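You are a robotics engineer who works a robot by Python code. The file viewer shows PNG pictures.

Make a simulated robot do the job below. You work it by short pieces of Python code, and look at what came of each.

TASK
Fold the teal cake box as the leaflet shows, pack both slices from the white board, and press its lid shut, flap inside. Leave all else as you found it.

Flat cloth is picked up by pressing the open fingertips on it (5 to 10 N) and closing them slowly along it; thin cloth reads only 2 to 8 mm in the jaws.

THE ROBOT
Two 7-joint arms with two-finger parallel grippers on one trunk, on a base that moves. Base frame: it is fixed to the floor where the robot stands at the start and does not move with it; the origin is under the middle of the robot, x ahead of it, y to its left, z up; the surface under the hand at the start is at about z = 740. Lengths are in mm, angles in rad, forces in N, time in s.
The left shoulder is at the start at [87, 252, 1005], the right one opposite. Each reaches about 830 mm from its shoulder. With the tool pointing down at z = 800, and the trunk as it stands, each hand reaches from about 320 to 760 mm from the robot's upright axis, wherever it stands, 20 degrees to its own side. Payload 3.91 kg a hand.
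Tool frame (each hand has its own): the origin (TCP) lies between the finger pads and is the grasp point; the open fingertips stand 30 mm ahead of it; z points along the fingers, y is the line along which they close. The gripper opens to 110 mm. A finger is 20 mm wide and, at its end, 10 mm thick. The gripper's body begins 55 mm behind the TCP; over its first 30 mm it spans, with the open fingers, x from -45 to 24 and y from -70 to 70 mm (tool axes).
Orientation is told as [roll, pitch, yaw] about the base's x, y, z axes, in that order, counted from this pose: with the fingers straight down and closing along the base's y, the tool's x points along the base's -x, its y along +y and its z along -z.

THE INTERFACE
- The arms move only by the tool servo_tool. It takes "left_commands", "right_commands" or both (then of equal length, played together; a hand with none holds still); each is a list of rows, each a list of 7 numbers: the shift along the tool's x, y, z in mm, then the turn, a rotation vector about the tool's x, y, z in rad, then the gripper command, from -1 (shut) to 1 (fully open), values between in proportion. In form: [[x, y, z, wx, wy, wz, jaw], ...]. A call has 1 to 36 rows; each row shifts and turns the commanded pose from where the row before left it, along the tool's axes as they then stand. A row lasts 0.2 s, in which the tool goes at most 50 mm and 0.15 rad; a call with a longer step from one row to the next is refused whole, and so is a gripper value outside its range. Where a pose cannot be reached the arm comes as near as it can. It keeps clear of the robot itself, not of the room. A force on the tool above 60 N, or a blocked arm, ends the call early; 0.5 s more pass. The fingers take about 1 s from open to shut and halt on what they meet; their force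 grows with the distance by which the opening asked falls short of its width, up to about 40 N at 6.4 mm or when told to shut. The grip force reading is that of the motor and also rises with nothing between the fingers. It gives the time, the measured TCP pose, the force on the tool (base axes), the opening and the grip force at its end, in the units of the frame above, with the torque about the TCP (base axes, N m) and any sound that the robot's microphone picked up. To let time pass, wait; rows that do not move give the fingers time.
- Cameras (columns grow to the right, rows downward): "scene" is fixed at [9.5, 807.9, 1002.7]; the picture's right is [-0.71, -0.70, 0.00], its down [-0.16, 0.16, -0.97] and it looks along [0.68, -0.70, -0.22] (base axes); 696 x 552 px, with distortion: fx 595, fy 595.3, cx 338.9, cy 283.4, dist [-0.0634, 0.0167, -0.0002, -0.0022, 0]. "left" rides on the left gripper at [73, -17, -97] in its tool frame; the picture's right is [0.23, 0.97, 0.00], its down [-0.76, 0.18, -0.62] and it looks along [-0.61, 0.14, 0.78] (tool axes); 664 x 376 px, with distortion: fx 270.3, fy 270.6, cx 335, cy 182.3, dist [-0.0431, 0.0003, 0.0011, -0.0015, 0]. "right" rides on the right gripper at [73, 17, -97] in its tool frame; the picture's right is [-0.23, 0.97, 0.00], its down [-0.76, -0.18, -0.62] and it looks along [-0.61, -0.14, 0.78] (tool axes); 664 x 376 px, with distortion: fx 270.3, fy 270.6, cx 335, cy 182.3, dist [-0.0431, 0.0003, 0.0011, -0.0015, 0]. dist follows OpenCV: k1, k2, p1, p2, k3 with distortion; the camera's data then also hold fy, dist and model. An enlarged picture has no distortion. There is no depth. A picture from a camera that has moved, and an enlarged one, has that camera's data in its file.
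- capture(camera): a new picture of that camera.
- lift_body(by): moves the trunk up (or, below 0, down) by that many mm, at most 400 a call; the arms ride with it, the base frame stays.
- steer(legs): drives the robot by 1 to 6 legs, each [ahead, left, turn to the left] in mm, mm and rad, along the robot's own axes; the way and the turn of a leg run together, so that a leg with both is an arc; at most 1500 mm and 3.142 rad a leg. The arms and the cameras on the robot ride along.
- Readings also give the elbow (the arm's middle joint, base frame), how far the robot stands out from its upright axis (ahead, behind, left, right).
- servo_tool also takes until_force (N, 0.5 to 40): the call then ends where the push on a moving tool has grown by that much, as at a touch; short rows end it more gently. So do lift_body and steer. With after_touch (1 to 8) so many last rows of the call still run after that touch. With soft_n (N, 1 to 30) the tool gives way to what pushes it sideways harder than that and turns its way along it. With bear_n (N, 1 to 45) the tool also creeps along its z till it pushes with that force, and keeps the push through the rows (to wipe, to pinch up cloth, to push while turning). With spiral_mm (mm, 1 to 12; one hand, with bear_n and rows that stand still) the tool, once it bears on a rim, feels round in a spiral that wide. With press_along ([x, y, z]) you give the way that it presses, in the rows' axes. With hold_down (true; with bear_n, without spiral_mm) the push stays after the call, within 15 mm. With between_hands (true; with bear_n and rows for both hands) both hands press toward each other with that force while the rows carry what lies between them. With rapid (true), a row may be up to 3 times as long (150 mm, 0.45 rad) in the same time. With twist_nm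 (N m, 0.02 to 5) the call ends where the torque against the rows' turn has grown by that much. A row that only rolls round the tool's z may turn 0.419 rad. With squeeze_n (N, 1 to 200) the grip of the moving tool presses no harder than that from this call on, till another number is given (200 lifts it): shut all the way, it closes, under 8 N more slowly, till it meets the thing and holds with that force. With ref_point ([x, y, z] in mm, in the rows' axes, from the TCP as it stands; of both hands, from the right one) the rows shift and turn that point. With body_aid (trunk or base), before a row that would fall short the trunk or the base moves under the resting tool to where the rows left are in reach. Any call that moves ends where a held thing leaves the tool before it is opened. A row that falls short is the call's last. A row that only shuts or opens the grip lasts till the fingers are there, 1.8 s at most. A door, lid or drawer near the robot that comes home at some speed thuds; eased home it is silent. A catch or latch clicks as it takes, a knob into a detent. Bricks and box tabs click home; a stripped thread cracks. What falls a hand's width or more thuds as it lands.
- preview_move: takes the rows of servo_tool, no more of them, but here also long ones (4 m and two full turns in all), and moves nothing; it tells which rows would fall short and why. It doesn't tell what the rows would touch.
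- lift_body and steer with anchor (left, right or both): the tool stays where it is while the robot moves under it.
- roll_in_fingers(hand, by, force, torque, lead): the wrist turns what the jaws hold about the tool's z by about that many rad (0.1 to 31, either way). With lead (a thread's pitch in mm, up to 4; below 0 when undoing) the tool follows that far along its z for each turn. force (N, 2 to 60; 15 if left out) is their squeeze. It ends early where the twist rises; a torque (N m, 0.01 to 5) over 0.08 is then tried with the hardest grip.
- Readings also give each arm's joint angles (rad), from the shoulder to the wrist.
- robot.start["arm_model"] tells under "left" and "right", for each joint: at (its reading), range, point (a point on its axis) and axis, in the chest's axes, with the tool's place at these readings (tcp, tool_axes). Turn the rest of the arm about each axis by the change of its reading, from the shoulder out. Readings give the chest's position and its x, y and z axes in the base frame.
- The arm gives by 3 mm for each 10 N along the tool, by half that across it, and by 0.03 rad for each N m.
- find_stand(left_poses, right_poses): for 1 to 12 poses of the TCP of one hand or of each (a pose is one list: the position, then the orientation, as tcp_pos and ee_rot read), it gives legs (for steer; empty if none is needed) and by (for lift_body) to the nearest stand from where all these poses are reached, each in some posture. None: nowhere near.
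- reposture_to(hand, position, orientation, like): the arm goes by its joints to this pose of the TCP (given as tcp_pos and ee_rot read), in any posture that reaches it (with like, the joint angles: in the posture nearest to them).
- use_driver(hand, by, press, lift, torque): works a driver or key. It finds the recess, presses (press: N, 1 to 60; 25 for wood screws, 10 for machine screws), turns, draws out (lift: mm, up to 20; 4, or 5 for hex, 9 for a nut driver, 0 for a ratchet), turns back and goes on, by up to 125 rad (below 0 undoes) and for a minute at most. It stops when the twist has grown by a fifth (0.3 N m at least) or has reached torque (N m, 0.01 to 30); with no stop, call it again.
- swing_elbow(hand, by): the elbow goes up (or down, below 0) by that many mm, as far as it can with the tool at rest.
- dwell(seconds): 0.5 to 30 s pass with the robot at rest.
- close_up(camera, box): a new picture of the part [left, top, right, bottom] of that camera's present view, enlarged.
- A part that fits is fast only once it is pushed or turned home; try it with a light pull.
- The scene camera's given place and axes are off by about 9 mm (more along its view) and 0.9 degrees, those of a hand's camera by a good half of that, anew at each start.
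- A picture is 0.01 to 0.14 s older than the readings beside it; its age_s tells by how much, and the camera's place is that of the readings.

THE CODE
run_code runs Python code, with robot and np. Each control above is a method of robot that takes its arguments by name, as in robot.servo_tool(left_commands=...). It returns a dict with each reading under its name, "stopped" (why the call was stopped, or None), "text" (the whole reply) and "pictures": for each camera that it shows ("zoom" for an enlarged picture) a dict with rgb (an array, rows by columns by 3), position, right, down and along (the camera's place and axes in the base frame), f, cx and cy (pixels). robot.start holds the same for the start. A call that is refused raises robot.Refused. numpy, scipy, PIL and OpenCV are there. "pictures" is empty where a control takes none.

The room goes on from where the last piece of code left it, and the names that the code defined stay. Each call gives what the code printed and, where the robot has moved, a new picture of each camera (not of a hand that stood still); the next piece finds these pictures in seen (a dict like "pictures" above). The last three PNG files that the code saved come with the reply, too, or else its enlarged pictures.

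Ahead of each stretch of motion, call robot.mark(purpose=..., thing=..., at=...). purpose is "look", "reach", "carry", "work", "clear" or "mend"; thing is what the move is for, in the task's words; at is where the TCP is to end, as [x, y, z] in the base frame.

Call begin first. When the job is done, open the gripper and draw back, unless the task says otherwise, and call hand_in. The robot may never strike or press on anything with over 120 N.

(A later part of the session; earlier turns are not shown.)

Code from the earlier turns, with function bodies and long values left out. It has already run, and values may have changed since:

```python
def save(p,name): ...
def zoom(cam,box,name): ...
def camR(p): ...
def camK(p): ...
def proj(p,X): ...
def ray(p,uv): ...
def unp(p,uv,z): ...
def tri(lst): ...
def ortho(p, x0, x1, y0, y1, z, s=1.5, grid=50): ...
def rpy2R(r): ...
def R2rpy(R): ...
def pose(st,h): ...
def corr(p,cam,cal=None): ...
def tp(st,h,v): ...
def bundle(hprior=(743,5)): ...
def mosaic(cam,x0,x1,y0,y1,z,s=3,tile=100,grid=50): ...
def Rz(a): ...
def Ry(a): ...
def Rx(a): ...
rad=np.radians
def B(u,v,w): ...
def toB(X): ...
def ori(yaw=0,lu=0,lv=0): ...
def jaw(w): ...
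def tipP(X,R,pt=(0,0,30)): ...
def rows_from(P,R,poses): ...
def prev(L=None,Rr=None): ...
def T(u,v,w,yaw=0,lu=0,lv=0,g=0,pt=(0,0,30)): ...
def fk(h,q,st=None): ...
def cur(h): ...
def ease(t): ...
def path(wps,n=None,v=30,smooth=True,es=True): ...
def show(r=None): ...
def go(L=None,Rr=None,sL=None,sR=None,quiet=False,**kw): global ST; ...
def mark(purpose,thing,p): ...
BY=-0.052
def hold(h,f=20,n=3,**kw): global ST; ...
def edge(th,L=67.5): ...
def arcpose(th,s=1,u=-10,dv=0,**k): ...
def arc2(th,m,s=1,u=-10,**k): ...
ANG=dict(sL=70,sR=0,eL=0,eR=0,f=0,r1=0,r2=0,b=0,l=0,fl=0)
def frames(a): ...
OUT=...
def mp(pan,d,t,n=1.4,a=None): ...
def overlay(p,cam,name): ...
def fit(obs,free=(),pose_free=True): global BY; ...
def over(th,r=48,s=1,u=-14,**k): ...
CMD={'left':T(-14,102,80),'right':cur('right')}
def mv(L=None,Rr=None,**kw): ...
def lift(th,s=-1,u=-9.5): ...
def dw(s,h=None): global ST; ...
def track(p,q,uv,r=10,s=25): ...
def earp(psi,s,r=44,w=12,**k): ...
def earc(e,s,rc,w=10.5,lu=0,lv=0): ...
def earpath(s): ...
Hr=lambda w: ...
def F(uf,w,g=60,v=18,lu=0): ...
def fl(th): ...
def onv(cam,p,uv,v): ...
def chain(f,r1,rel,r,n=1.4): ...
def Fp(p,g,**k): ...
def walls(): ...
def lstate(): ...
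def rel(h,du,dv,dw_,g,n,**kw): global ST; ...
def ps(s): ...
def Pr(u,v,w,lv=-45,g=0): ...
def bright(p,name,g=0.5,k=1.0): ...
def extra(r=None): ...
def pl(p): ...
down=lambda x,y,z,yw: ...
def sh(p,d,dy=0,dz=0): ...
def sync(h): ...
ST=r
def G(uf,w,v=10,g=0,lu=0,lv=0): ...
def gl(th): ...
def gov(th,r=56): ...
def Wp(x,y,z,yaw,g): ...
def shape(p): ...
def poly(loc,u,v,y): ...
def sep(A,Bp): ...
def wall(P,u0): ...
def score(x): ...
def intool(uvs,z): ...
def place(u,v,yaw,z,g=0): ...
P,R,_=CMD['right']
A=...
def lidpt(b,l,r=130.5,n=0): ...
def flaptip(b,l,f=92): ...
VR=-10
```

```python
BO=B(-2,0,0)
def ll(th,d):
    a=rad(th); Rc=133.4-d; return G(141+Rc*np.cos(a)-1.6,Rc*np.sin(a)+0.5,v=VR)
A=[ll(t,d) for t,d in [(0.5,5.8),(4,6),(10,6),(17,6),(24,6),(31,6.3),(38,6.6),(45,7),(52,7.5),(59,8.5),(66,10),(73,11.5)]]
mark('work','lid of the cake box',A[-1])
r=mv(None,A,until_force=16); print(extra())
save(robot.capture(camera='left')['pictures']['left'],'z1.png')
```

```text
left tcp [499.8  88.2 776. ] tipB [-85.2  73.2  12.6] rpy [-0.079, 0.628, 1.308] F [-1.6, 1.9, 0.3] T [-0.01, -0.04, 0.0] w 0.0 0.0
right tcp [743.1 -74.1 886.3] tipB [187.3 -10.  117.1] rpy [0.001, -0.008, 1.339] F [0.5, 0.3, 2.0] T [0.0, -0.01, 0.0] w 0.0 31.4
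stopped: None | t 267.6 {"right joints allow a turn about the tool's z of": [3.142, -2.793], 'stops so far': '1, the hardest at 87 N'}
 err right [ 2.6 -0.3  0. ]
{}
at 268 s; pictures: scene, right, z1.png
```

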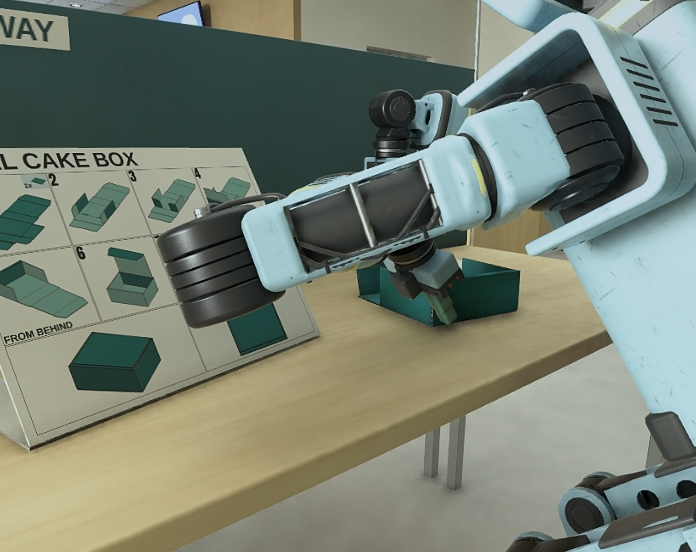

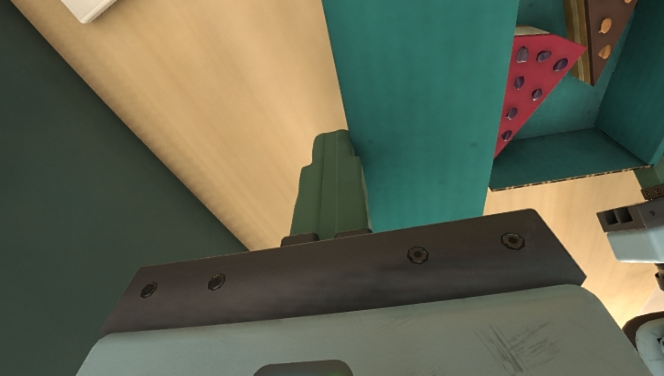

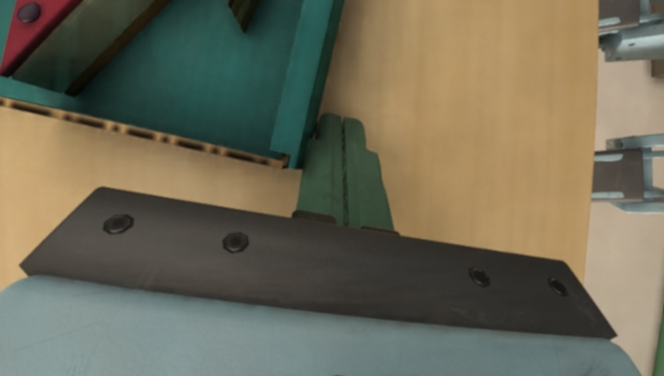

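```python
zb=zoom('scene',[335,245,425,316],'z1.png'); bright(zb,'z1.png',0.7)
zc=zoom('right',[280,100,420,180],'z2.png'); bright(zc,'z2.png',0.7)
dw(0.6,'right')
```

```text
dwell 268.2 {'right_force': [0.7, -1.5, 1.5], 'right_mean force': [0.99, -0.62, 0.93]} []
at 268 s; pictures: scene, z1.png, z2.png
```

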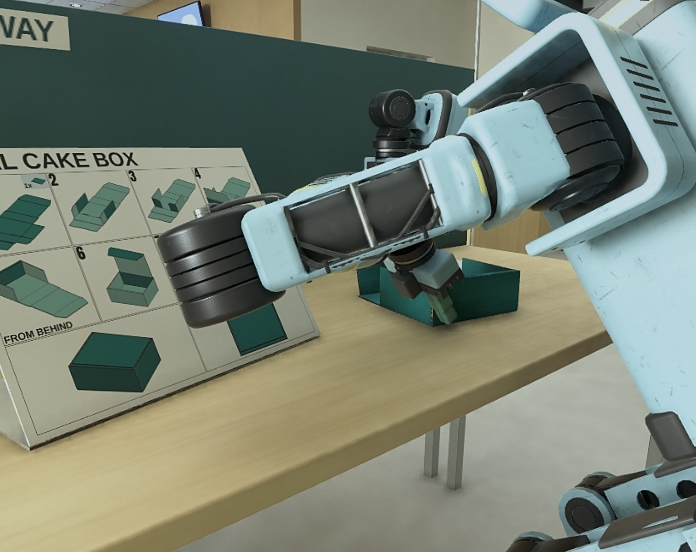

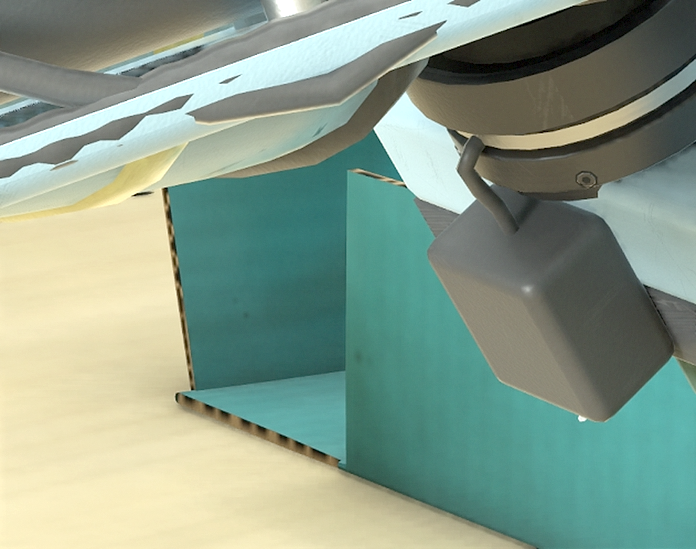

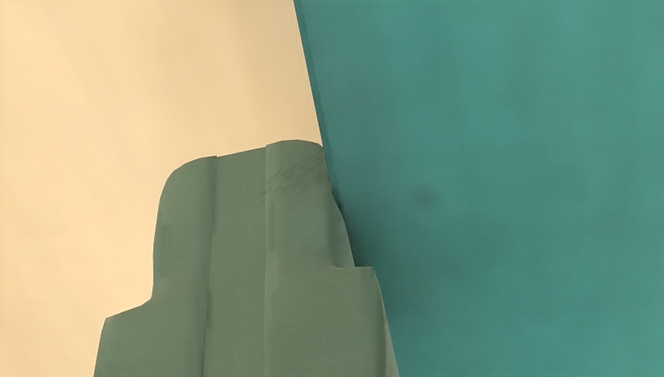

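```python
print(sync('right'))
A=[G(*lidpt(b,l,r,1.4),v=VR) for b,l,r in [(9,71,114),(18,69,112),(27,68,112),(36,68,112),(45,68,112),(54,68,112),(62,68,112),(68,69,112)]]
print([toB(a[0]).round() for a in A],flaptip(68,69),flaptip(61,78))
mark('work','lid of the cake box',A[-1])
r=mv(None,A,until_force=6); print(extra())
pl_=robot.capture(camera='left')['pictures']['left']; save(pl_,'z1.png')
zb=zoom('scene',[345,190,525,332],'z2.png')
```

```text
[186.9  -9.9 116.6]
[array([171., -10., 154.]), array([155., -10., 164.]), array([135., -10., 174.]), array([112., -10., 181.]), array([ 88., -10., 184.]), array([ 64., -10., 183.]), array([ 43., -10., 179.]), array([ 27., -10., 173.])] [-40.89369903 104.56563966] [-34.57288223  96.07282962]
left tcp [501.6  86.4 778.4] tipB [-83.   71.9  15. ] rpy [-0.08, 0.63, 1.311] F [0.2, 0.2, -0.3] T [0.03, 0.01, -0.01] w 0.3 0.1
right tcp [585.6 -37.9 911.6] tipB [ 25.7 -11.8 142.4] rpy [0.001, 0.002, 1.337] F [-0.7, -0.1, -0.2] T [0.0, 0.0, 0.0] w 0.0 31.0
stopped: None | t 275.4 {"right joints allow a turn about the tool's z of": [2.967, -3.316], 'stops so far': '1, the hardest at 87 N'}
 err right [-0.9 -1.8 -0.4]
{}
at 275 s; pictures: scene, right, z1.png, z2.png
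```

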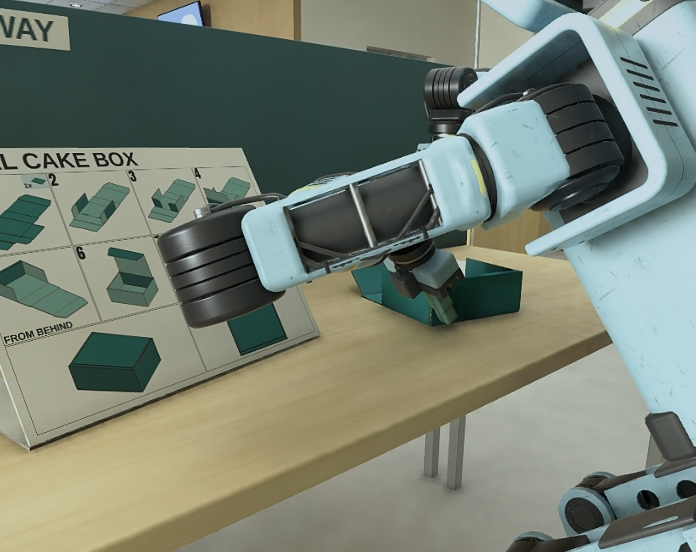

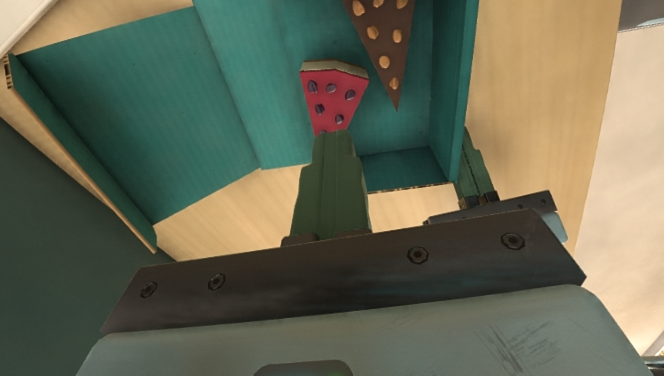

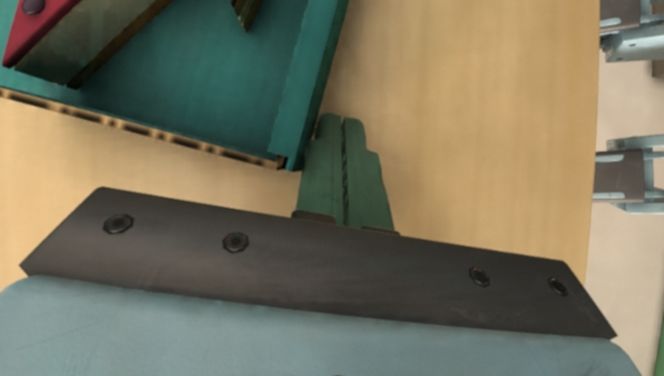

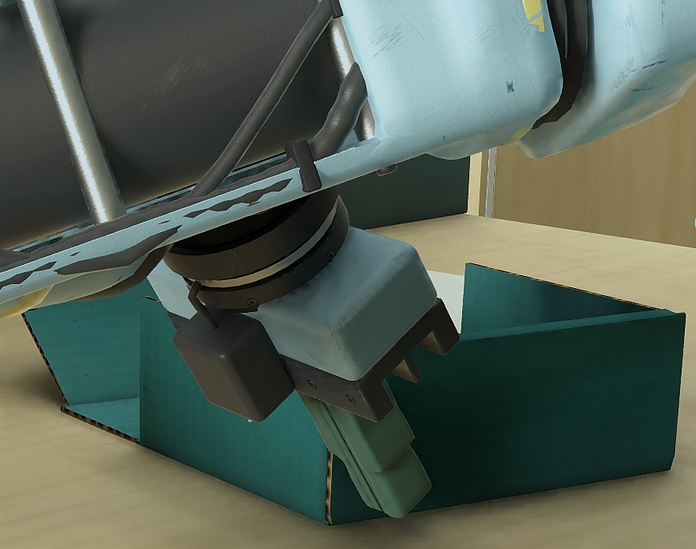

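```python
S2=seen['right']; ANG.update(b=3,l=45,fl=92)
def frames(a):
    F={}; ex,ey,ez=np.eye(3)
    def bend(o,d,t,n,ang):
        c,s=np.cos(rad(ang)),np.sin(rad(ang)); return (np.array(o,float),c*d+s*n,t,c*n-s*d)
    F['base']=(np.array([0,0,1.4]),ex,ey,ez)
    for k,s in (('L',1),('R',-1)):
        o,d,t,n=F['s'+k]=bend([0,s*91.5,1.4],s*ey,ex,ez,a['s'+k])
        F['e'+k]=bend(o-69*ex,-ex,d,n,a['e'+k])
    o,d,t,n=F['f']=bend([-72,0,1.4],-ex,ey,ez,a['f'])
    o,d,t,n=F['r1']=bend(o+68*d,d,t,n,a['r1'])
    F['r2']=bend(o+7*d,d,t,n,a['r2'])
    o,d,t,n=F['b']=bend([72,0,1.4],ex,ey,ez,a['b'])
    o,d,t,n=F['l']=bend(o+68.5*d,d,t,n,a['l'])
    F['fl']=bend(o+131.5*d,d,t,n,a['fl'])
    return F
OUT['l']=[(0,-86.5),(131.5,-86.5),(131.5,86.5),(0,86.5)]; OUT['fl']=[(0,-88),(19,-88),(66,-72),(66,72),(19,88),(0,88)]
fit([('scene',zb,(61,408),('b',69,91,0)),('scene',zb,(685,313),('f',68,-92.5,-1.4)),('scene',zb,(465,263),('sR',67.5,68.5)),
('right',S2,(260,170),('b',69,91)),('right',S2,(457,182),('f',68,92.5,-1.4)),('right',S2,(156,253),('fl',66,72,-1.4)),('right',S2,(9,90),('fl',66,-72,0)),('right',S2,(152,224),('l',131.5,86.5)),('right',S2,(193,6),('l',0,-86.5))],['b','l','fl'])
overlay(S2,'right','z1.png'); print('Q',mp('l',131.5,0,-1.4).round(1),'flap tip',mp('fl',66,0,0).round(1)); show()
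def simulate(tips,dt,mu,k=0.0016,tau=1.5,b0=3,l0=45):
    # quasi-static chain pushed by a vertical finger with friction; returns b,l,contact radius
    b,l=b0,l0; bp,lp_=b0+12,l0+7; out=[]; s_prev=None; prev_tip=None
    bp=max(0,b0-1); Fn=0.3
    bs=np.arange(0,90.01,0.1)
    for tu,tw in tips:
        Hh=np.c_[72+68.5*np.cos(rad(bs)),1.4+68.5*np.sin(rad(bs))]
        face=tu>Hh[:,0]
        ab=np.where(face,np.degrees(np.arccos(np.clip((tu-Hh[:,0])/131.5,-1,1))),np.degrees(np.arctan2(tw-Hh[:,1],tu-Hh[:,0]))%360)
        m=np.where(face,Hh[:,1]+131.5*np.sin(rad(ab))-tw,131.5-np.hypot(tw-Hh[:,1],tu-Hh[:,0]))
        ls=ab-bs
        U=rad(0.5*k*((bs-bp)**2+(ls-lp_)**2)+0.005*(abs(bs-b)+abs(ls-l)))+1e-3*(0.068*Hh[:,1]/2+0.18*Hh[:,1]+(0.12*66+0.06*131)*np.sin(rad(ab))+0.06*33*np.sin(rad(ab+92)))
        i=np.argmin(abs(bs-b)) if s_prev is None else np.argmin(U+mu*Fn*abs(m-s_prev)*1e-3)
        b,l,s_prev=bs[i],ls[i],m[i]
        Fn=max(0.05,(k*(l-lp_)+0.016*np.cos(rad(b+l)))/((0.131 if face[i] else (131.5-m[i])*1e-3)))
        bp+=max(0,0.65*(b-15)-bp)*dt/tau; lp_+=max(0,0.65*(l-15)-lp_)*dt/tau
        out.append((b,l,m[i],*flaptip(b,l)))
    return np.array(out)
def dense(w,step=2.5):
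    w=np.array(w,float); s=np.r_[0,np.cumsum(np.linalg.norm(np.diff(w,axis=0),axis=1))]; t=np.arange(0,s[-1]+step,step); return np.c_[np.interp(t,s,w[:,0]),np.interp(t,s,w[:,1])]
WP=[(228,62),(205,74),(175,83),(140,92),(112,105),(85,111),(60,111),(38,106),(17,93),(5,80),(0,70)]
for mu in [0.3,0.55,1.0]:
    D=dense(WP); o=simulate(D,0.1,mu); print(mu); print(np.c_[D,o][::10].round(0)[2:],o[-1].round())
```

```text
BO [561.1 -22.3 739.2] BY -0.2921 {'b': np.float64(-1.1), 'l': np.float64(39.6), 'fl': np.float64(92.3)} res mm [ 1.3  1.5  0.6  0.7 -0.5  0.2  0.4 -0.3  0.3 -0.4 -2.5 -0.3  1.8  0.6 -1.   2.3 -0.1 -0.5]
Q [244.3   0.   80.8] flap tip [200.2   0.  131.9]
left tcp [501.6  86.4 778.4] tipB [-85.3  69.4  15. ] rpy [-0.08, 0.63, 1.311] F [0.2, 0.2, -0.3] T [0.03, 0.01, -0.01] w 0.3 0.1
right tcp [585.6 -37.9 911.6] tipB [ 28.   -7.9 142.4] rpy [0.001, 0.002, 1.337] F [-0.7, -0.1, -0.2] T [0.0, 0.0, 0.0] w 0.0 31.0
stopped: None | t 275.4 {"right joints allow a turn about the tool's z of": [2.967, -3.316], 'stops so far': '1, the hardest at 87 N'}
0.3
[[182.  81.   5.  66.  52. 119. 150.]
 [158.  87.  11.  71.  57.  93. 151.]
 [134.  95.  18.  74.  59.  66. 148.]
 [111. 105.  30.  76.  59.  33. 141.]
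 [ 87. 111.  40.  80.  56.   4. 124.]
 [ 62. 111.  49.  84.  52. -19. 101.]
 [ 38. 106.  59.  88.  48. -35.  75.]
 [ 16.  92.  69.  92.  47. -46.  44.]
 [  1.  73.  78.  99.  46. -45.  10.]] [ 79. 100.  46. -44.   5.]
0.55
[[182.  81.   4.  68.  50. 119. 149.]
 [158.  87.  10.  73.  56.  93. 149.]
 [134.  95.  16.  76.  57.  66. 146.]
 [111. 105.  28.  78.  57.  33. 139.]
 [ 87. 111.  40.  80.  57.   3. 124.]
 [ 62. 111.  52.  81.  55. -21. 104.]
 [ 38. 106.  62.  84.  52. -39.  78.]
 [ 16.  92.  73.  88.  52. -50.  46.]
 [  1.  73.  82.  96.  51. -49.   9.]] [ 83.  97.  51. -48.   5.]
1.0
[[182.  81.   1.  71.  46. 119. 145.]
 [158.  87.   6.  76.  51.  93. 144.]
 [134.  95.  12.  81.  53.  66. 140.]
 [111. 105.  25.  82.  53.  34. 134.]
 [ 87. 111.  37.  83.  53.   5. 120.]
 [ 62. 111.  50.  84.  53. -20. 102.]
 [ 38. 106.  62.  84.  52. -39.  78.]
 [ 16.  92.  73.  88.  52. -51.  46.]
 [  1.  73.  82.  95.  52. -50.   9.]] [ 84.  96.  52. -49.   5.]
at 275 s; pictures: z1.png
```

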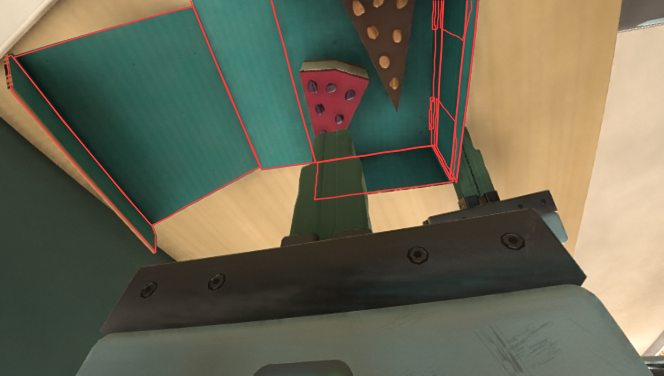

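```python
ANG['b']=0; VR=28
A=path([CMD['right'],G(110,156,v=5,lu=3),G(210,156,v=22,lu=7),G(250,115,v=VR,lu=9),G(252,42,v=VR,lu=9)],n=12)
A2=[G(u,w,v=VR,lu=lu) for u,w,lu in [(242,42,9),(226,56,9),(207,67,9),(187,76,9),(165,83,9),(140,92,8),(112,105,7),(85,111,6)]]
print(prev(None,A+A2)['text'])
if prev(None,A+A2)['text'].startswith('every'):
    mark('mend','lid of the cake box',A[-1])
    r=mv(None,A)
    mark('work','lid of the cake box',A2[-1])
    r=mv(None,A2,until_force=10); print(extra())
    pl_=robot.capture(camera='left')['pictures']['left']; save(pl_,'z1.png')
    zb=zoom('scene',[345,190,525,332],'z2.png')
```

```text
every row is in reach
left tcp [501.6  86.3 778.5] tipB [-85.3  69.4  15.1] rpy [-0.079, 0.629, 1.308] F [-0.1, -0.5, 0.4] T [-0.02, -0.03, 0.0] w 0.3 0.1
right tcp [827.  -73.8 809.9] tipB [264.7  27.2  41.1] rpy [0.159, 0.001, 1.276] F [-0.4, -0.4, 0.1] T [-0.01, 0.0, 0.0] w 0.0 31.0
stopped: None | t 278.2 {"right joints allow a turn about the tool's z of": [3.491, -2.443], 'stops so far': '1, the hardest at 87 N'}
 err right [ 3.2 -0.7  0.6]
left tcp [501.6  86.3 778.4] tipB [-85.3  69.4  15. ] rpy [-0.08, 0.629, 1.307] F [0.3, 0.1, -0.5] T [0.0, 0.0, 0.0] w 0.2 0.0
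right tcp [664.1 -22.4 878.4] tipB [ 95.5  29.5 109.4] rpy [0.108, 0.004, 1.277] F [1.7, -0.9, -0.5] T [-0.05, -0.01, 0.0] w 0.0 30.9
stopped: None | t 286.0 {"right joints allow a turn about the tool's z of": [2.967, -2.967], 'stops so far': '1, the hardest at 87 N'}
 err right [ 0.9  1.6 -0.6]
{}
at 286 s; pictures: scene, right, z1.png, z2.png
```

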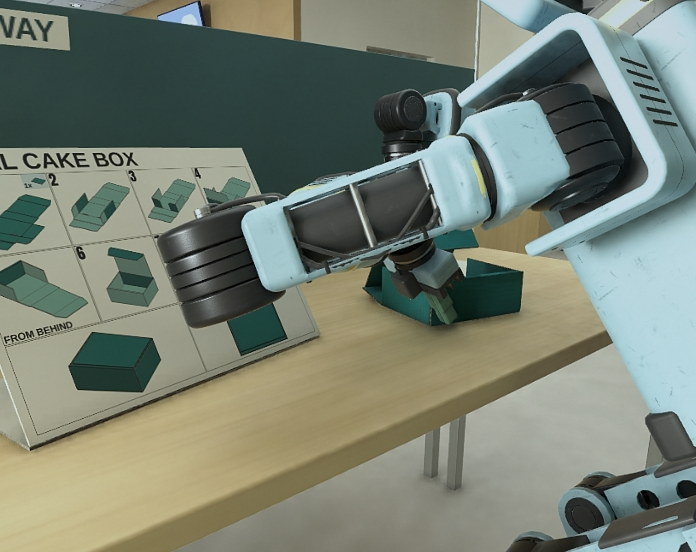

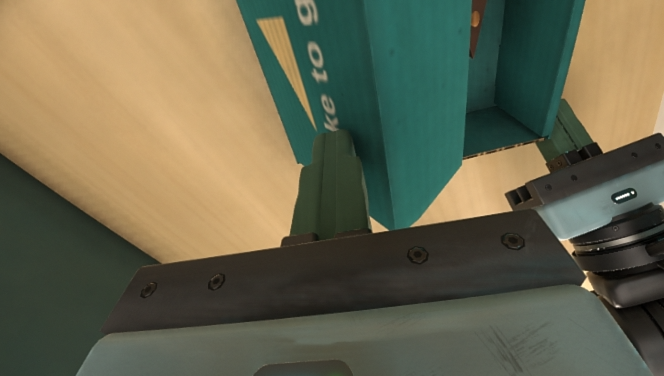

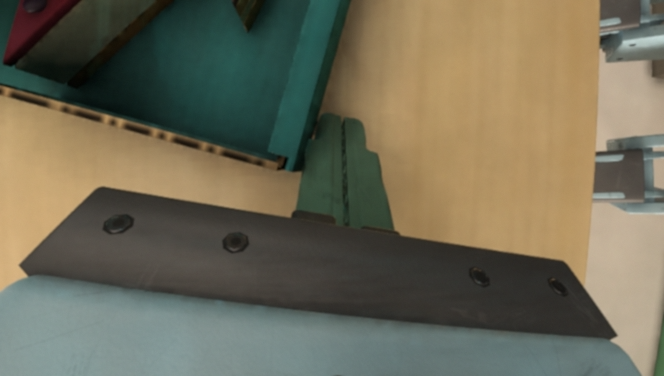

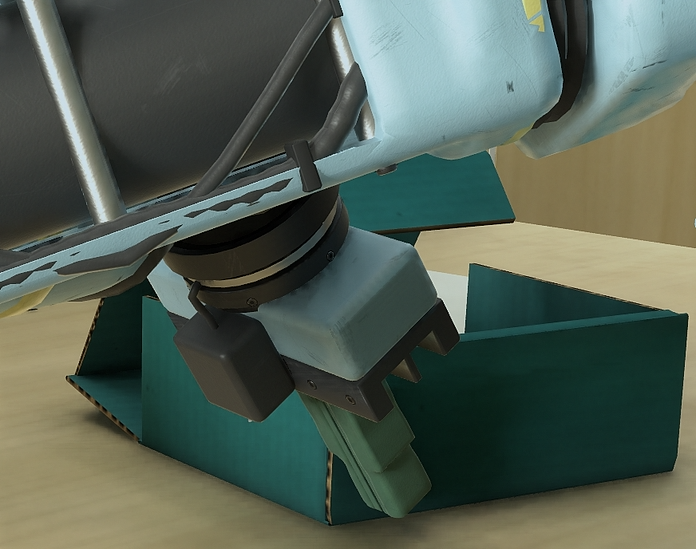

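```python
S2=seen['right']; ANG.update(b=25,l=95,fl=92)
fit([('scene',zb,(66,378),('b',68.5,91,0)),('scene',zb,(688,313),('f',68,-92.5,-1.4)),('scene',zb,(469,263),('sR',67.5,68.5)),('scene',zb,(142,297),('sL',67.5,68.5,-1.4)),('scene',zb,(514,218),('fl',66,-72,-1.4)),
('right',S2,(297,163),('b',68.5,91,-1.4)),('right',S2,(550,140),('f',68,92.5,-1.4)),('right',S2,(463,163),('fl',66,72,-1.4)),('right',S2,(393,231),('l',131.5,87,-1.4))],['b','l','fl'])
print('Q',mp('l',131.5,0,-1.4).round(1),'flap tip',mp('fl',66,0,0).round(1),'H',mp('l',0,0,0).round(1))
dw(2,'right')
```

```text
BO [561.1 -22.2 739.2] BY -0.3046 {'b': np.float64(11.7), 'l': np.float64(108.4), 'fl': np.float64(88.6)} res mm [ 1.   1.  -0.6  1.  -1.   0.3  1.5 -0.3  1.1  1.7 -0.9  0.4 -0.2 -0.9  0.6  1.1 -0.5  2. ]
Q [ 74.4   0.  129.8] flap tip [15.2  0.  97.4] H [139.1   0.   15.3]
dwell 288.0 {'right_force': [1.0, 0.2, -1.0], 'right_mean force': [1.2, -0.58, 0.01]} []
at 288 s; pictures: scene
```

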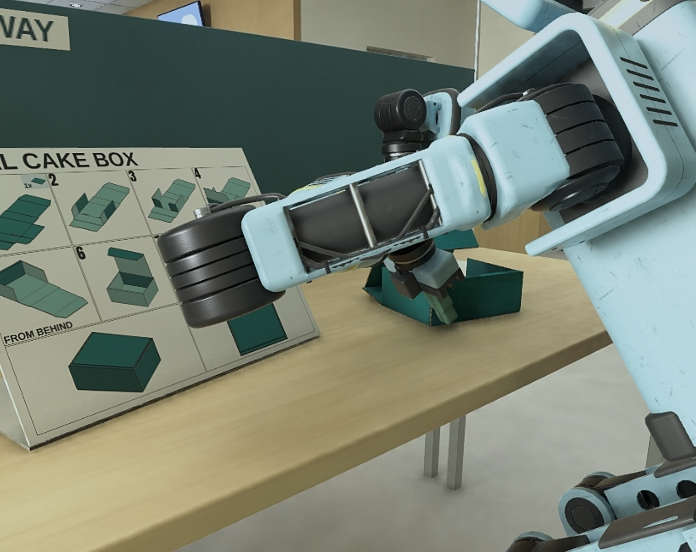

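```python
VR=62
def lp2(b,l,r,n=1.4):
    d=lambda a: np.array([np.cos(rad(a)),np.sin(rad(a))])
    return np.array([72,1.4])+68.5*d(b)+r*d(b+l)+n*d(b+l-90)
A=[G(100,98,v=42,lu=10),G(113,78,v=56,lu=13),G(121,58,v=VR,lu=15),G(128,36,v=VR,lu=15),G(134,16,v=VR,lu=15)]
A3=[G(*lp2(b,l,r),v=VR,lu=lu) for b,l,r,lu in [(20,100,15,12),(60,90,20,4)]]
print(prev(None,A+A3)['text'],[lp2(0,110,r).round() for r in (80,60,37,16)])
mark('mend','back wall of the cake box',A[-1])
r=mv(None,A,until_force=14); print(extra())
zb=zoom('scene',[345,190,525,332],'z2.png')
```

```text
every row is in reach [array([114.,  77.]), array([121.,  58.]), array([129.,  37.]), array([136.,  17.])]
left tcp [501.5  86.4 778.5] tipB [-86.2  68.3  15.1] rpy [-0.081, 0.628, 1.309] F [-0.7, -0.3, 0.2] T [0.02, -0.02, -0.01] w 0.2 0.1
right tcp [724.1  -7.4 783.5] tipB [143.5  63.1  15.3] rpy [0.256, 0.0, 1.264] F [2.9, -1.5, 6.6] T [0.01, 0.03, 0.02] w 0.0 30.3
stopped: None | t 293.3 {"right joints allow a turn about the tool's z of": [3.142, -2.793], 'stops so far': '1, the hardest at 87 N'}
 err right [-0.1  1.1  1.8]
{}
at 293 s; pictures: scene, right, z2.png
```

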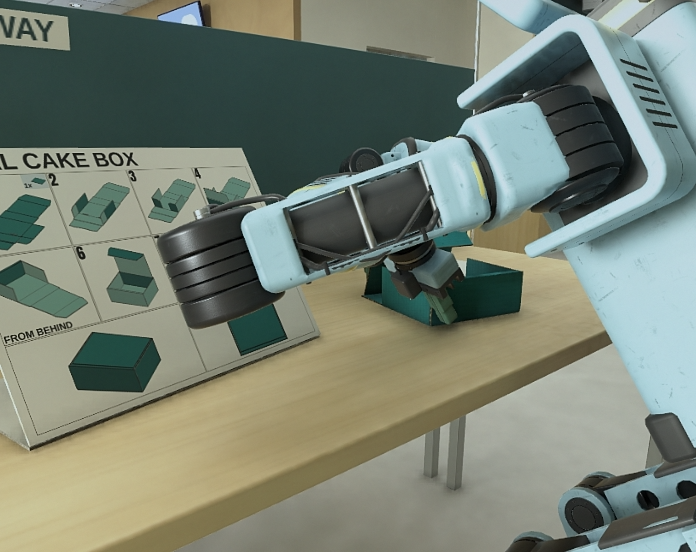

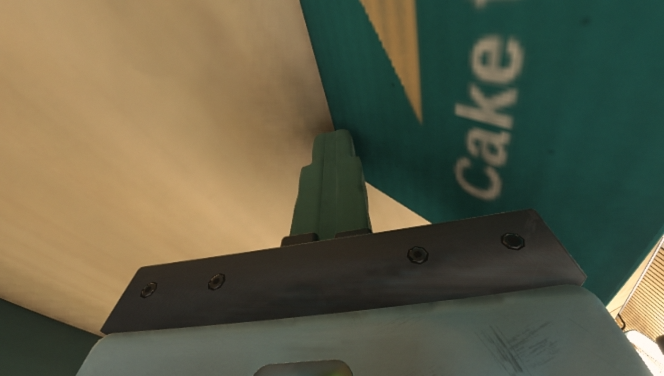

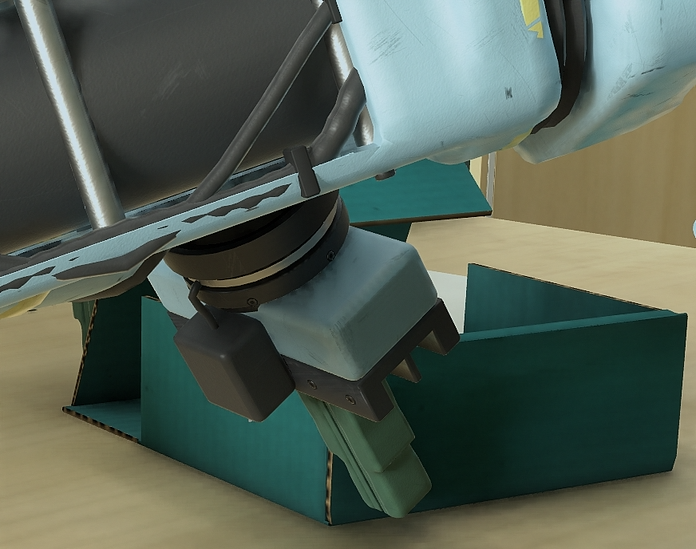

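```python
A=[G(*lp2(b,l,r),v=VR,lu=lu) for b,l,r,lu in [(6,110,17.5,14),(14,107,17.5,13),(23,103,17.5,11),(32,98,17.5,9),(41,92,17.5,7),(50,86,17.5,5),(59,80,18,3)]]
print([flaptip(b,l,89).round() for b,l in [(23,103),(41,92),(59,80),(59,92)]])
mark('work','back wall of the cake box',A[-1])
r=mv(None,A,until_force=16); print(extra())
pl_=robot.capture(camera='left')['pictures']['left']; save(pl_,'z1.png')
zb=zoom('scene',[345,190,525,332],'z2.png')
```

```text
[array([ 5., 96.]), array([-14.,  98.]), array([-35.,  97.]), array([-40.,  67.])]
left tcp [501.3  86.5 778.4] tipB [-86.5  68.3  15.1] rpy [-0.08, 0.632, 1.308] F [-2.6, -0.2, 0.5] T [0.0, -0.02, 0.0] w 0.0 0.1
right tcp [680.3   5.4 842. ] tipB [103.9  62.2  72.8] rpy [0.051, -0.003, 1.261] F [1.8, -0.8, 0.6] T [-0.04, -0.05, 0.02] w 0.0 30.7
stopped: None | t 296.9 {"right joints allow a turn about the tool's z of": [2.793, -2.967], 'stops so far': '1, the hardest at 87 N'}
 err right [-0.4  0.1  0.4]
{}
at 297 s; pictures: scene, right, z1.png, z2.png
```

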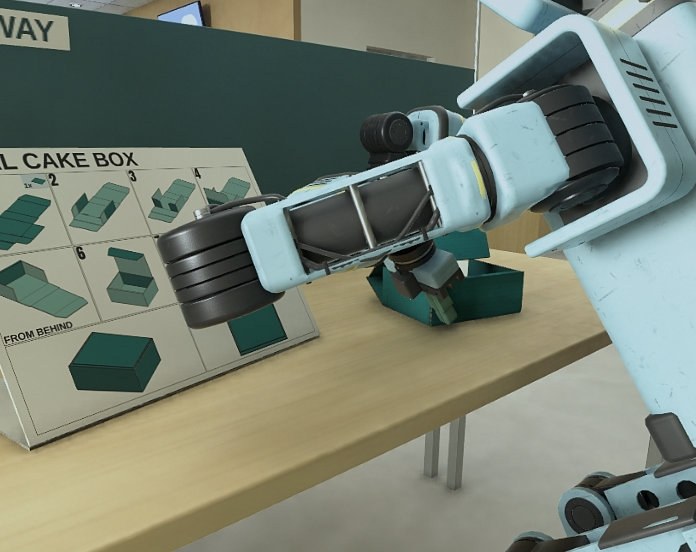

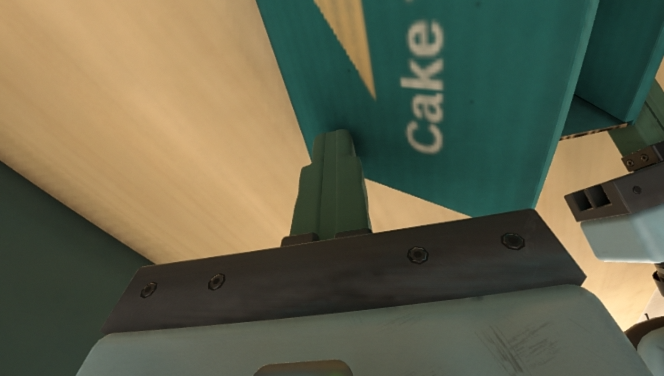

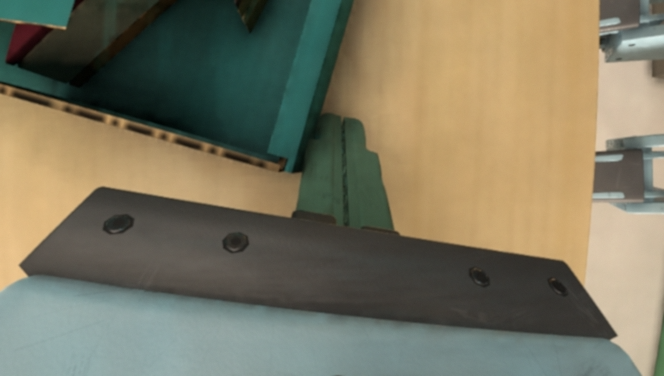

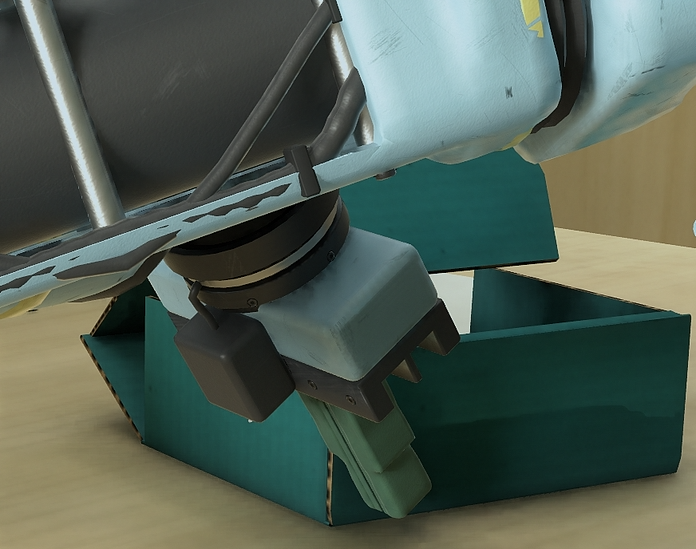

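```python
S2=seen['right']; ANG.update(b=50,l=85,fl=90)
fit([('scene',zb,(80,337),('b',68.5,91,0)),('scene',zb,(691,314),('f',68,-92.5,-1.4)),('scene',zb,(145,296),('sL',67.5,68.5,-1.4)),('scene',zb,(558,258),('fl',66,-72,-1.4)),
('right',S2,(633,124),('f',68,92.5,-1.4)),('left',pl_,(69,27),('fl',66,72,-1.4))],['b','l','fl'])
print('Q',mp('l',131.5,0,-1.4).round(1),'flap tip',mp('fl',66,0,0).round(1),'H',mp('l',0,0,0).round(1))
overlay(S2,'right','z1.png'); overlay(pl_,'left','z2.png'); show()
```

```text
BO [560.1 -20.7 739.2] BY -0.3141 {'b': np.float64(32.8), 'l': np.float64(103.6), 'fl': np.float64(85.9)} res mm [-0.3 -0.1 -1.7  1.1 -0.   0.3  1.2  1.3  0.9  0.4 -0.6 -0.7]
Q [ 35.3   0.  130.2] flap tip [-14.4   0.   84.8] H [129.6   0.   38.5]
left tcp [501.3  86.5 778.4] tipB [-85.8  66.3  15.1] rpy [-0.08, 0.632, 1.308] F [-2.6, -0.2, 0.5] T [0.0, -0.02, 0.0] w 0.0 0.1
right tcp [680.3   5.4 842. ] tipB [104.7  62.1  72.8] rpy [0.051, -0.003, 1.261] F [1.8, -0.8, 0.6] T [-0.04, -0.05, 0.02] w 0.0 30.7
stopped: None | t 296.9 {"right joints allow a turn about the tool's z of": [2.793, -2.967], 'stops so far': '1, the hardest at 87 N'}
at 297 s; pictures: z1.png, z2.png
```

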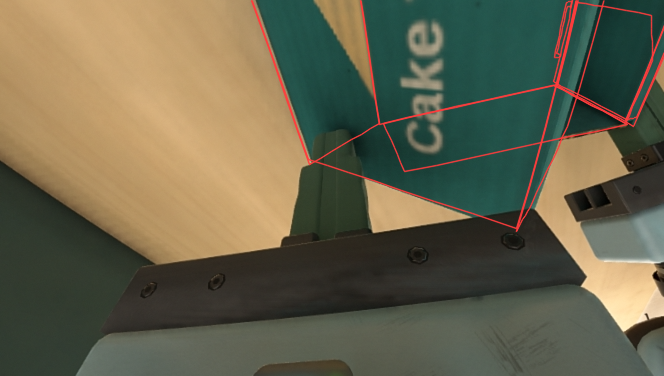

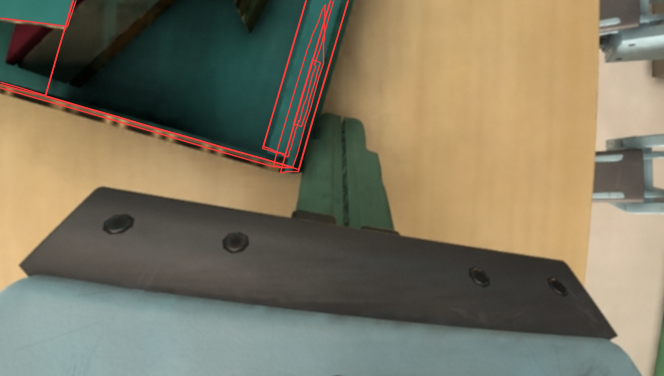

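```python
def moments():
    Fb=Rz(BY).T@np.array(ST['right_mean force']); P,R,_=cur('right'); s=-np.sign((Rz(BY).T@R[:,1])[0]); C=toB(P+R@[0,s*9.2,29.5]); H=mp('l',0,0,0)
    a=rad(ANG['b']+ANG['l']); Fn=Fb[0]*np.sin(a)-Fb[2]*np.cos(a); Fa=-(Fb[0]*np.cos(a)+Fb[2]*np.sin(a))
    print('C',C.round(1),'Fn %.2f Fa %.2f Ml %.3f Mb %.3f'%(Fn,Fa,(Fb[0]*(C[2]-H[2])-Fb[2]*(C[0]-H[0]))/1e3,(Fb[0]*(C[2]-1.4)-Fb[2]*(C[0]-72))/1e3)); return C
for s_ in [1,2,4]: dw(s_,'right'); moments()
zb2=zoom('scene',[345,190,525,332],'z2.png'); print(track(zb,zb2,(80,337)),track(zb,zb2,(558,258)))
```

```text
dwell 297.9 {'right_force': [1.6, -0.4, 0.3], 'right_mean force': [2.09, -0.6, 0.31]} []
C [95.5 62.  73.7] Fn 1.72 Fa 1.36 Ml 0.087 Mb 0.150
dwell 299.9 {'right_force': [3.0, -0.4, 1.2], 'right_mean force': [1.57, -0.57, 0.14]} []
C [95.5 62.  73.7] Fn 1.25 Fa 1.11 Ml 0.064 Mb 0.117
dwell 303.9 {'right_force': [1.5, -0.1, -0.8], 'right_mean force': [1.74, -0.6, 0.29]} []
C [95.5 62.  73.7] Fn 1.48 Fa 1.13 Ml 0.075 Mb 0.126
((80, 337), 0.97) ((558, 259), 0.98)
at 304 s; pictures: scene, z2.png
```

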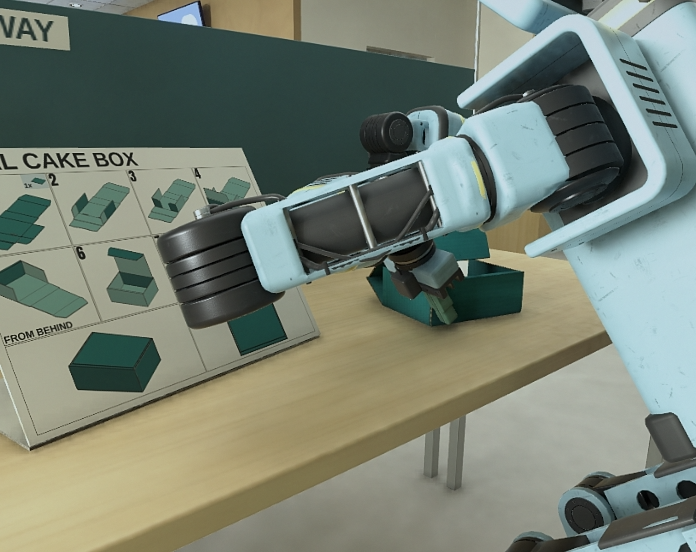

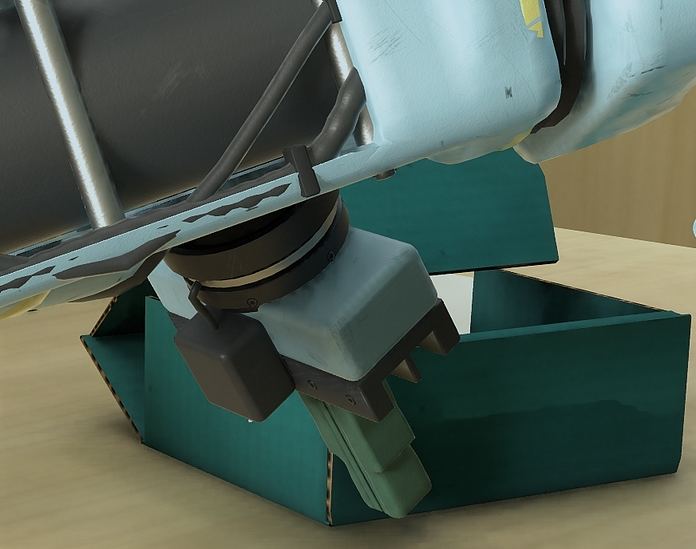

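```python
C0=np.array([95.0,73.2]); O=np.array([72,1.4])
def rotC(C,a,dr=0):
    d=C-O; n=np.linalg.norm(d); return O+Rz(rad(a))[:2,:2]@d*(n+dr)/n
for lu in [20,25,30,35,40,45]:
    print(lu,prev(None,[G(*rotC(C0,15),v=VR,lu=lu)])['text'][:110])
print(sync('right'))
```

```text
20 every row is in reach
25 every row is in reach
30 every row is in reach
35 every row is in reach
40 every row is in reach
45 every row is in reach
[104.1  62.1  72.6]
at 304 s; pictures: scene
```

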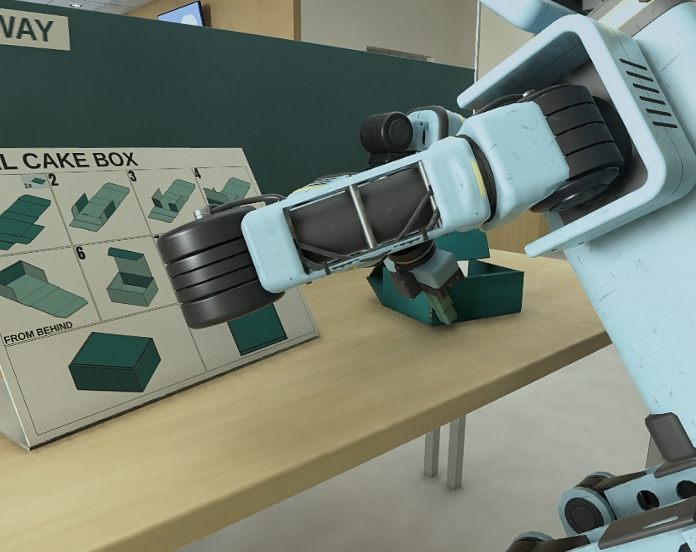

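```python
def hook(b,l,rn,d=9,v=None,extra_g=0,press=0):
    v=VR if v is None else v
    gam=np.degrees(np.arcsin(d/rn)); g=rn*np.cos(rad(gam))+1.6+extra_g; lu=180-(b+l)+gam
    N=lp2(b,l,rn,1.4-press); R=ori(90,lu,0); s=-np.sign((Rz(BY).T@R[:,1])[0])
    return (tipP(B(N[0],v,N[1]),R,(0,s*g/2,30)),R,g)
for d in [3,6,8,10]:
    print(d,prev(None,[G(*C0,v=VR,lu=25),hook(33,103.6,41,d,extra_g=4),hook(55,95,41,d),hook(80,88,70,d),hook(90,90,100,d)])['text'][:200])
h_=hook(33,103.6,41,8,extra_g=4); print((h_[0]+h_[1]@[0,0,-190]).round(),ST['right_elbow'])
```

```text
3 every row is in reach
6 every row is in reach
8 every row is in reach
10 every row is in reach
[858. -52. 916.] [596.0, -293.8, 1006.5]
at 304 s; pictures: scene
```

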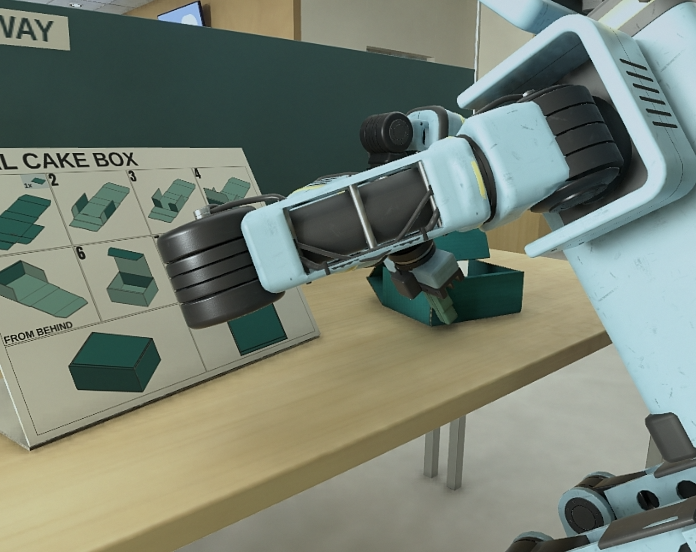

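```python
A=[G(*(C0+[0,-0.4]),v=VR,lu=3+i*40/12,g=min(49,4.5*i)) for i in range(1,13)]
A+=[hook(33,103.6,40.5,d,extra_g=8) for d in (2,5,8)]
mark('reach','back wall of the cake box',A[-1])
r=mv(None,A,until_force=10); print(extra())
zb=zoom('scene',[335,190,525,340],'z2.png')
```

```text
left tcp [501.5  86.4 778.4] tipB [-85.6  66.3  15. ] rpy [-0.08, 0.628, 1.307] F [-0.3, 0.9, 0.9] T [0.0, 0.01, 0.0] w 0.0 0.1
right tcp [712.6  -4.5 804.5] tipB [115.5  62.5  48. ] rpy [0.956, 0.001, 1.257] F [0.7, -0.7, 0.8] T [-0.01, 0.01, 0.04] w 49.5 0.1
stopped: None | t 307.4 {"right joints allow a turn about the tool's z of": [3.665, -2.443], 'stops so far': '1, the hardest at 87 N'}
 err right [0.3 0.5 0.6]
{}
at 307 s; pictures: scene, right, z2.png
```

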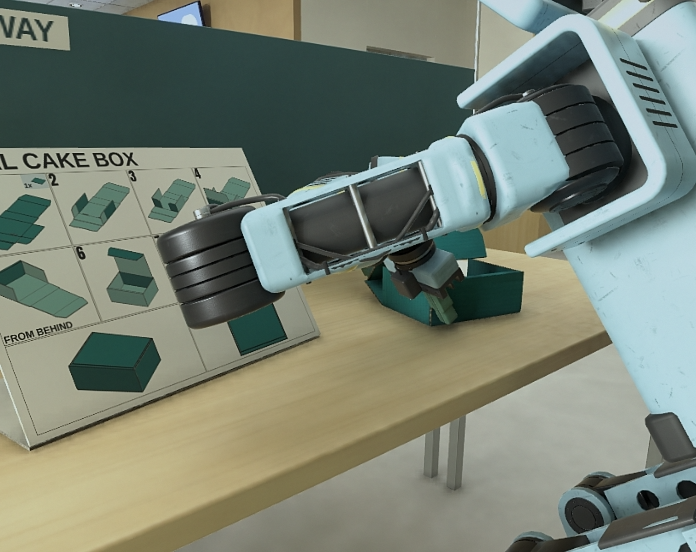

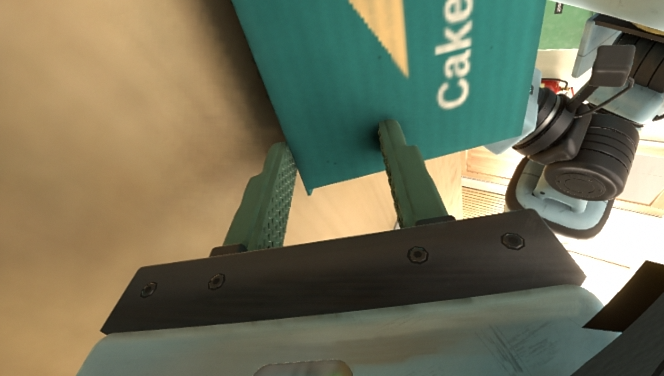

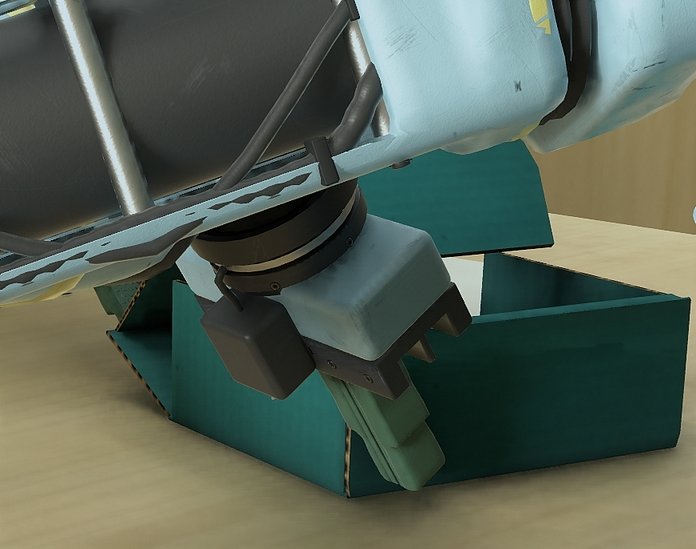

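```python
S2=seen['right']
fit([('scene',zb,(106,332),('b',68.5,91,0)),('scene',zb,(690,297),('f',68,-92.5,-1.4)),('scene',zb,(172,281),('sL',67.5,68.5,-1.4)),('scene',zb,(553,243),('fl',66,-72,-1.4)),
('right',S2,(308,195),('b',68.5,91,0)),('right',S2,(521,135),('l',131.5,86.5,-1.4))],['b','l','fl'])
def Htool():
    P,R,_=cur('right'); return (R.T@(B(*mp('l',0,VR,0))-P)).round(1)
print('H in tool',Htool())
if Htool()[2]<27:
    A=[hook(b,l,49,11) for b,l in [(30,106),(37,100),(45,94),(53,88),(61,83),(68,79),(72,78)]]
    print([flaptip(b,l,86).round() for b,l in [(45,94),(61,83),(72,78)]],A[0][2])
    A=[(p[0],p[1],49.4) for p in A]
    mark('work','back wall of the cake box',A[-1])
    r=mv(None,A,until_force=10); print(extra())
    pl_=robot.capture(camera='left')['pictures']['left']; save(pl_,'z1.png')
    zb=zoom('scene',[335,190,525,340],'z2.png')
```

```text
BO [560.  -23.6 739.2] BY -0.2933 {'b': np.float64(26.2), 'l': np.float64(106.2), 'fl': np.float64(90.3)} res mm [ 1.2 -0.4  0.2  0.3  2.5 -0.1  0.2  0.2  0.6  2.6 -0.6  1.2]
H in tool [  0.5 -23.5  25.2]
[array([-24.,  89.]), array([-43.,  88.]), array([-57.,  78.])] 49.34934554525329
left tcp [501.3  86.5 778.4] tipB [-85.1  70.9  15. ] rpy [-0.082, 0.63, 1.309] F [-1.7, 0.7, 0.7] T [0.0, 0.0, -0.02] w 0.0 0.0
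right tcp [662.4   8.3 835.8] tipB [68.3 60.  74.7] rpy [0.752, 0.006, 1.279] F [2.1, -0.1, 0.0] T [0.0, -0.06, -0.08] w 49.6 0.5
stopped: None | t 310.3 {"right joints allow a turn about the tool's z of": [3.491, -2.793], 'stops so far': '1, the hardest at 87 N'}
 err right [-1.2 -1.8 -0.8]
{}
at 310 s; pictures: scene, right, z1.png, z2.png
```

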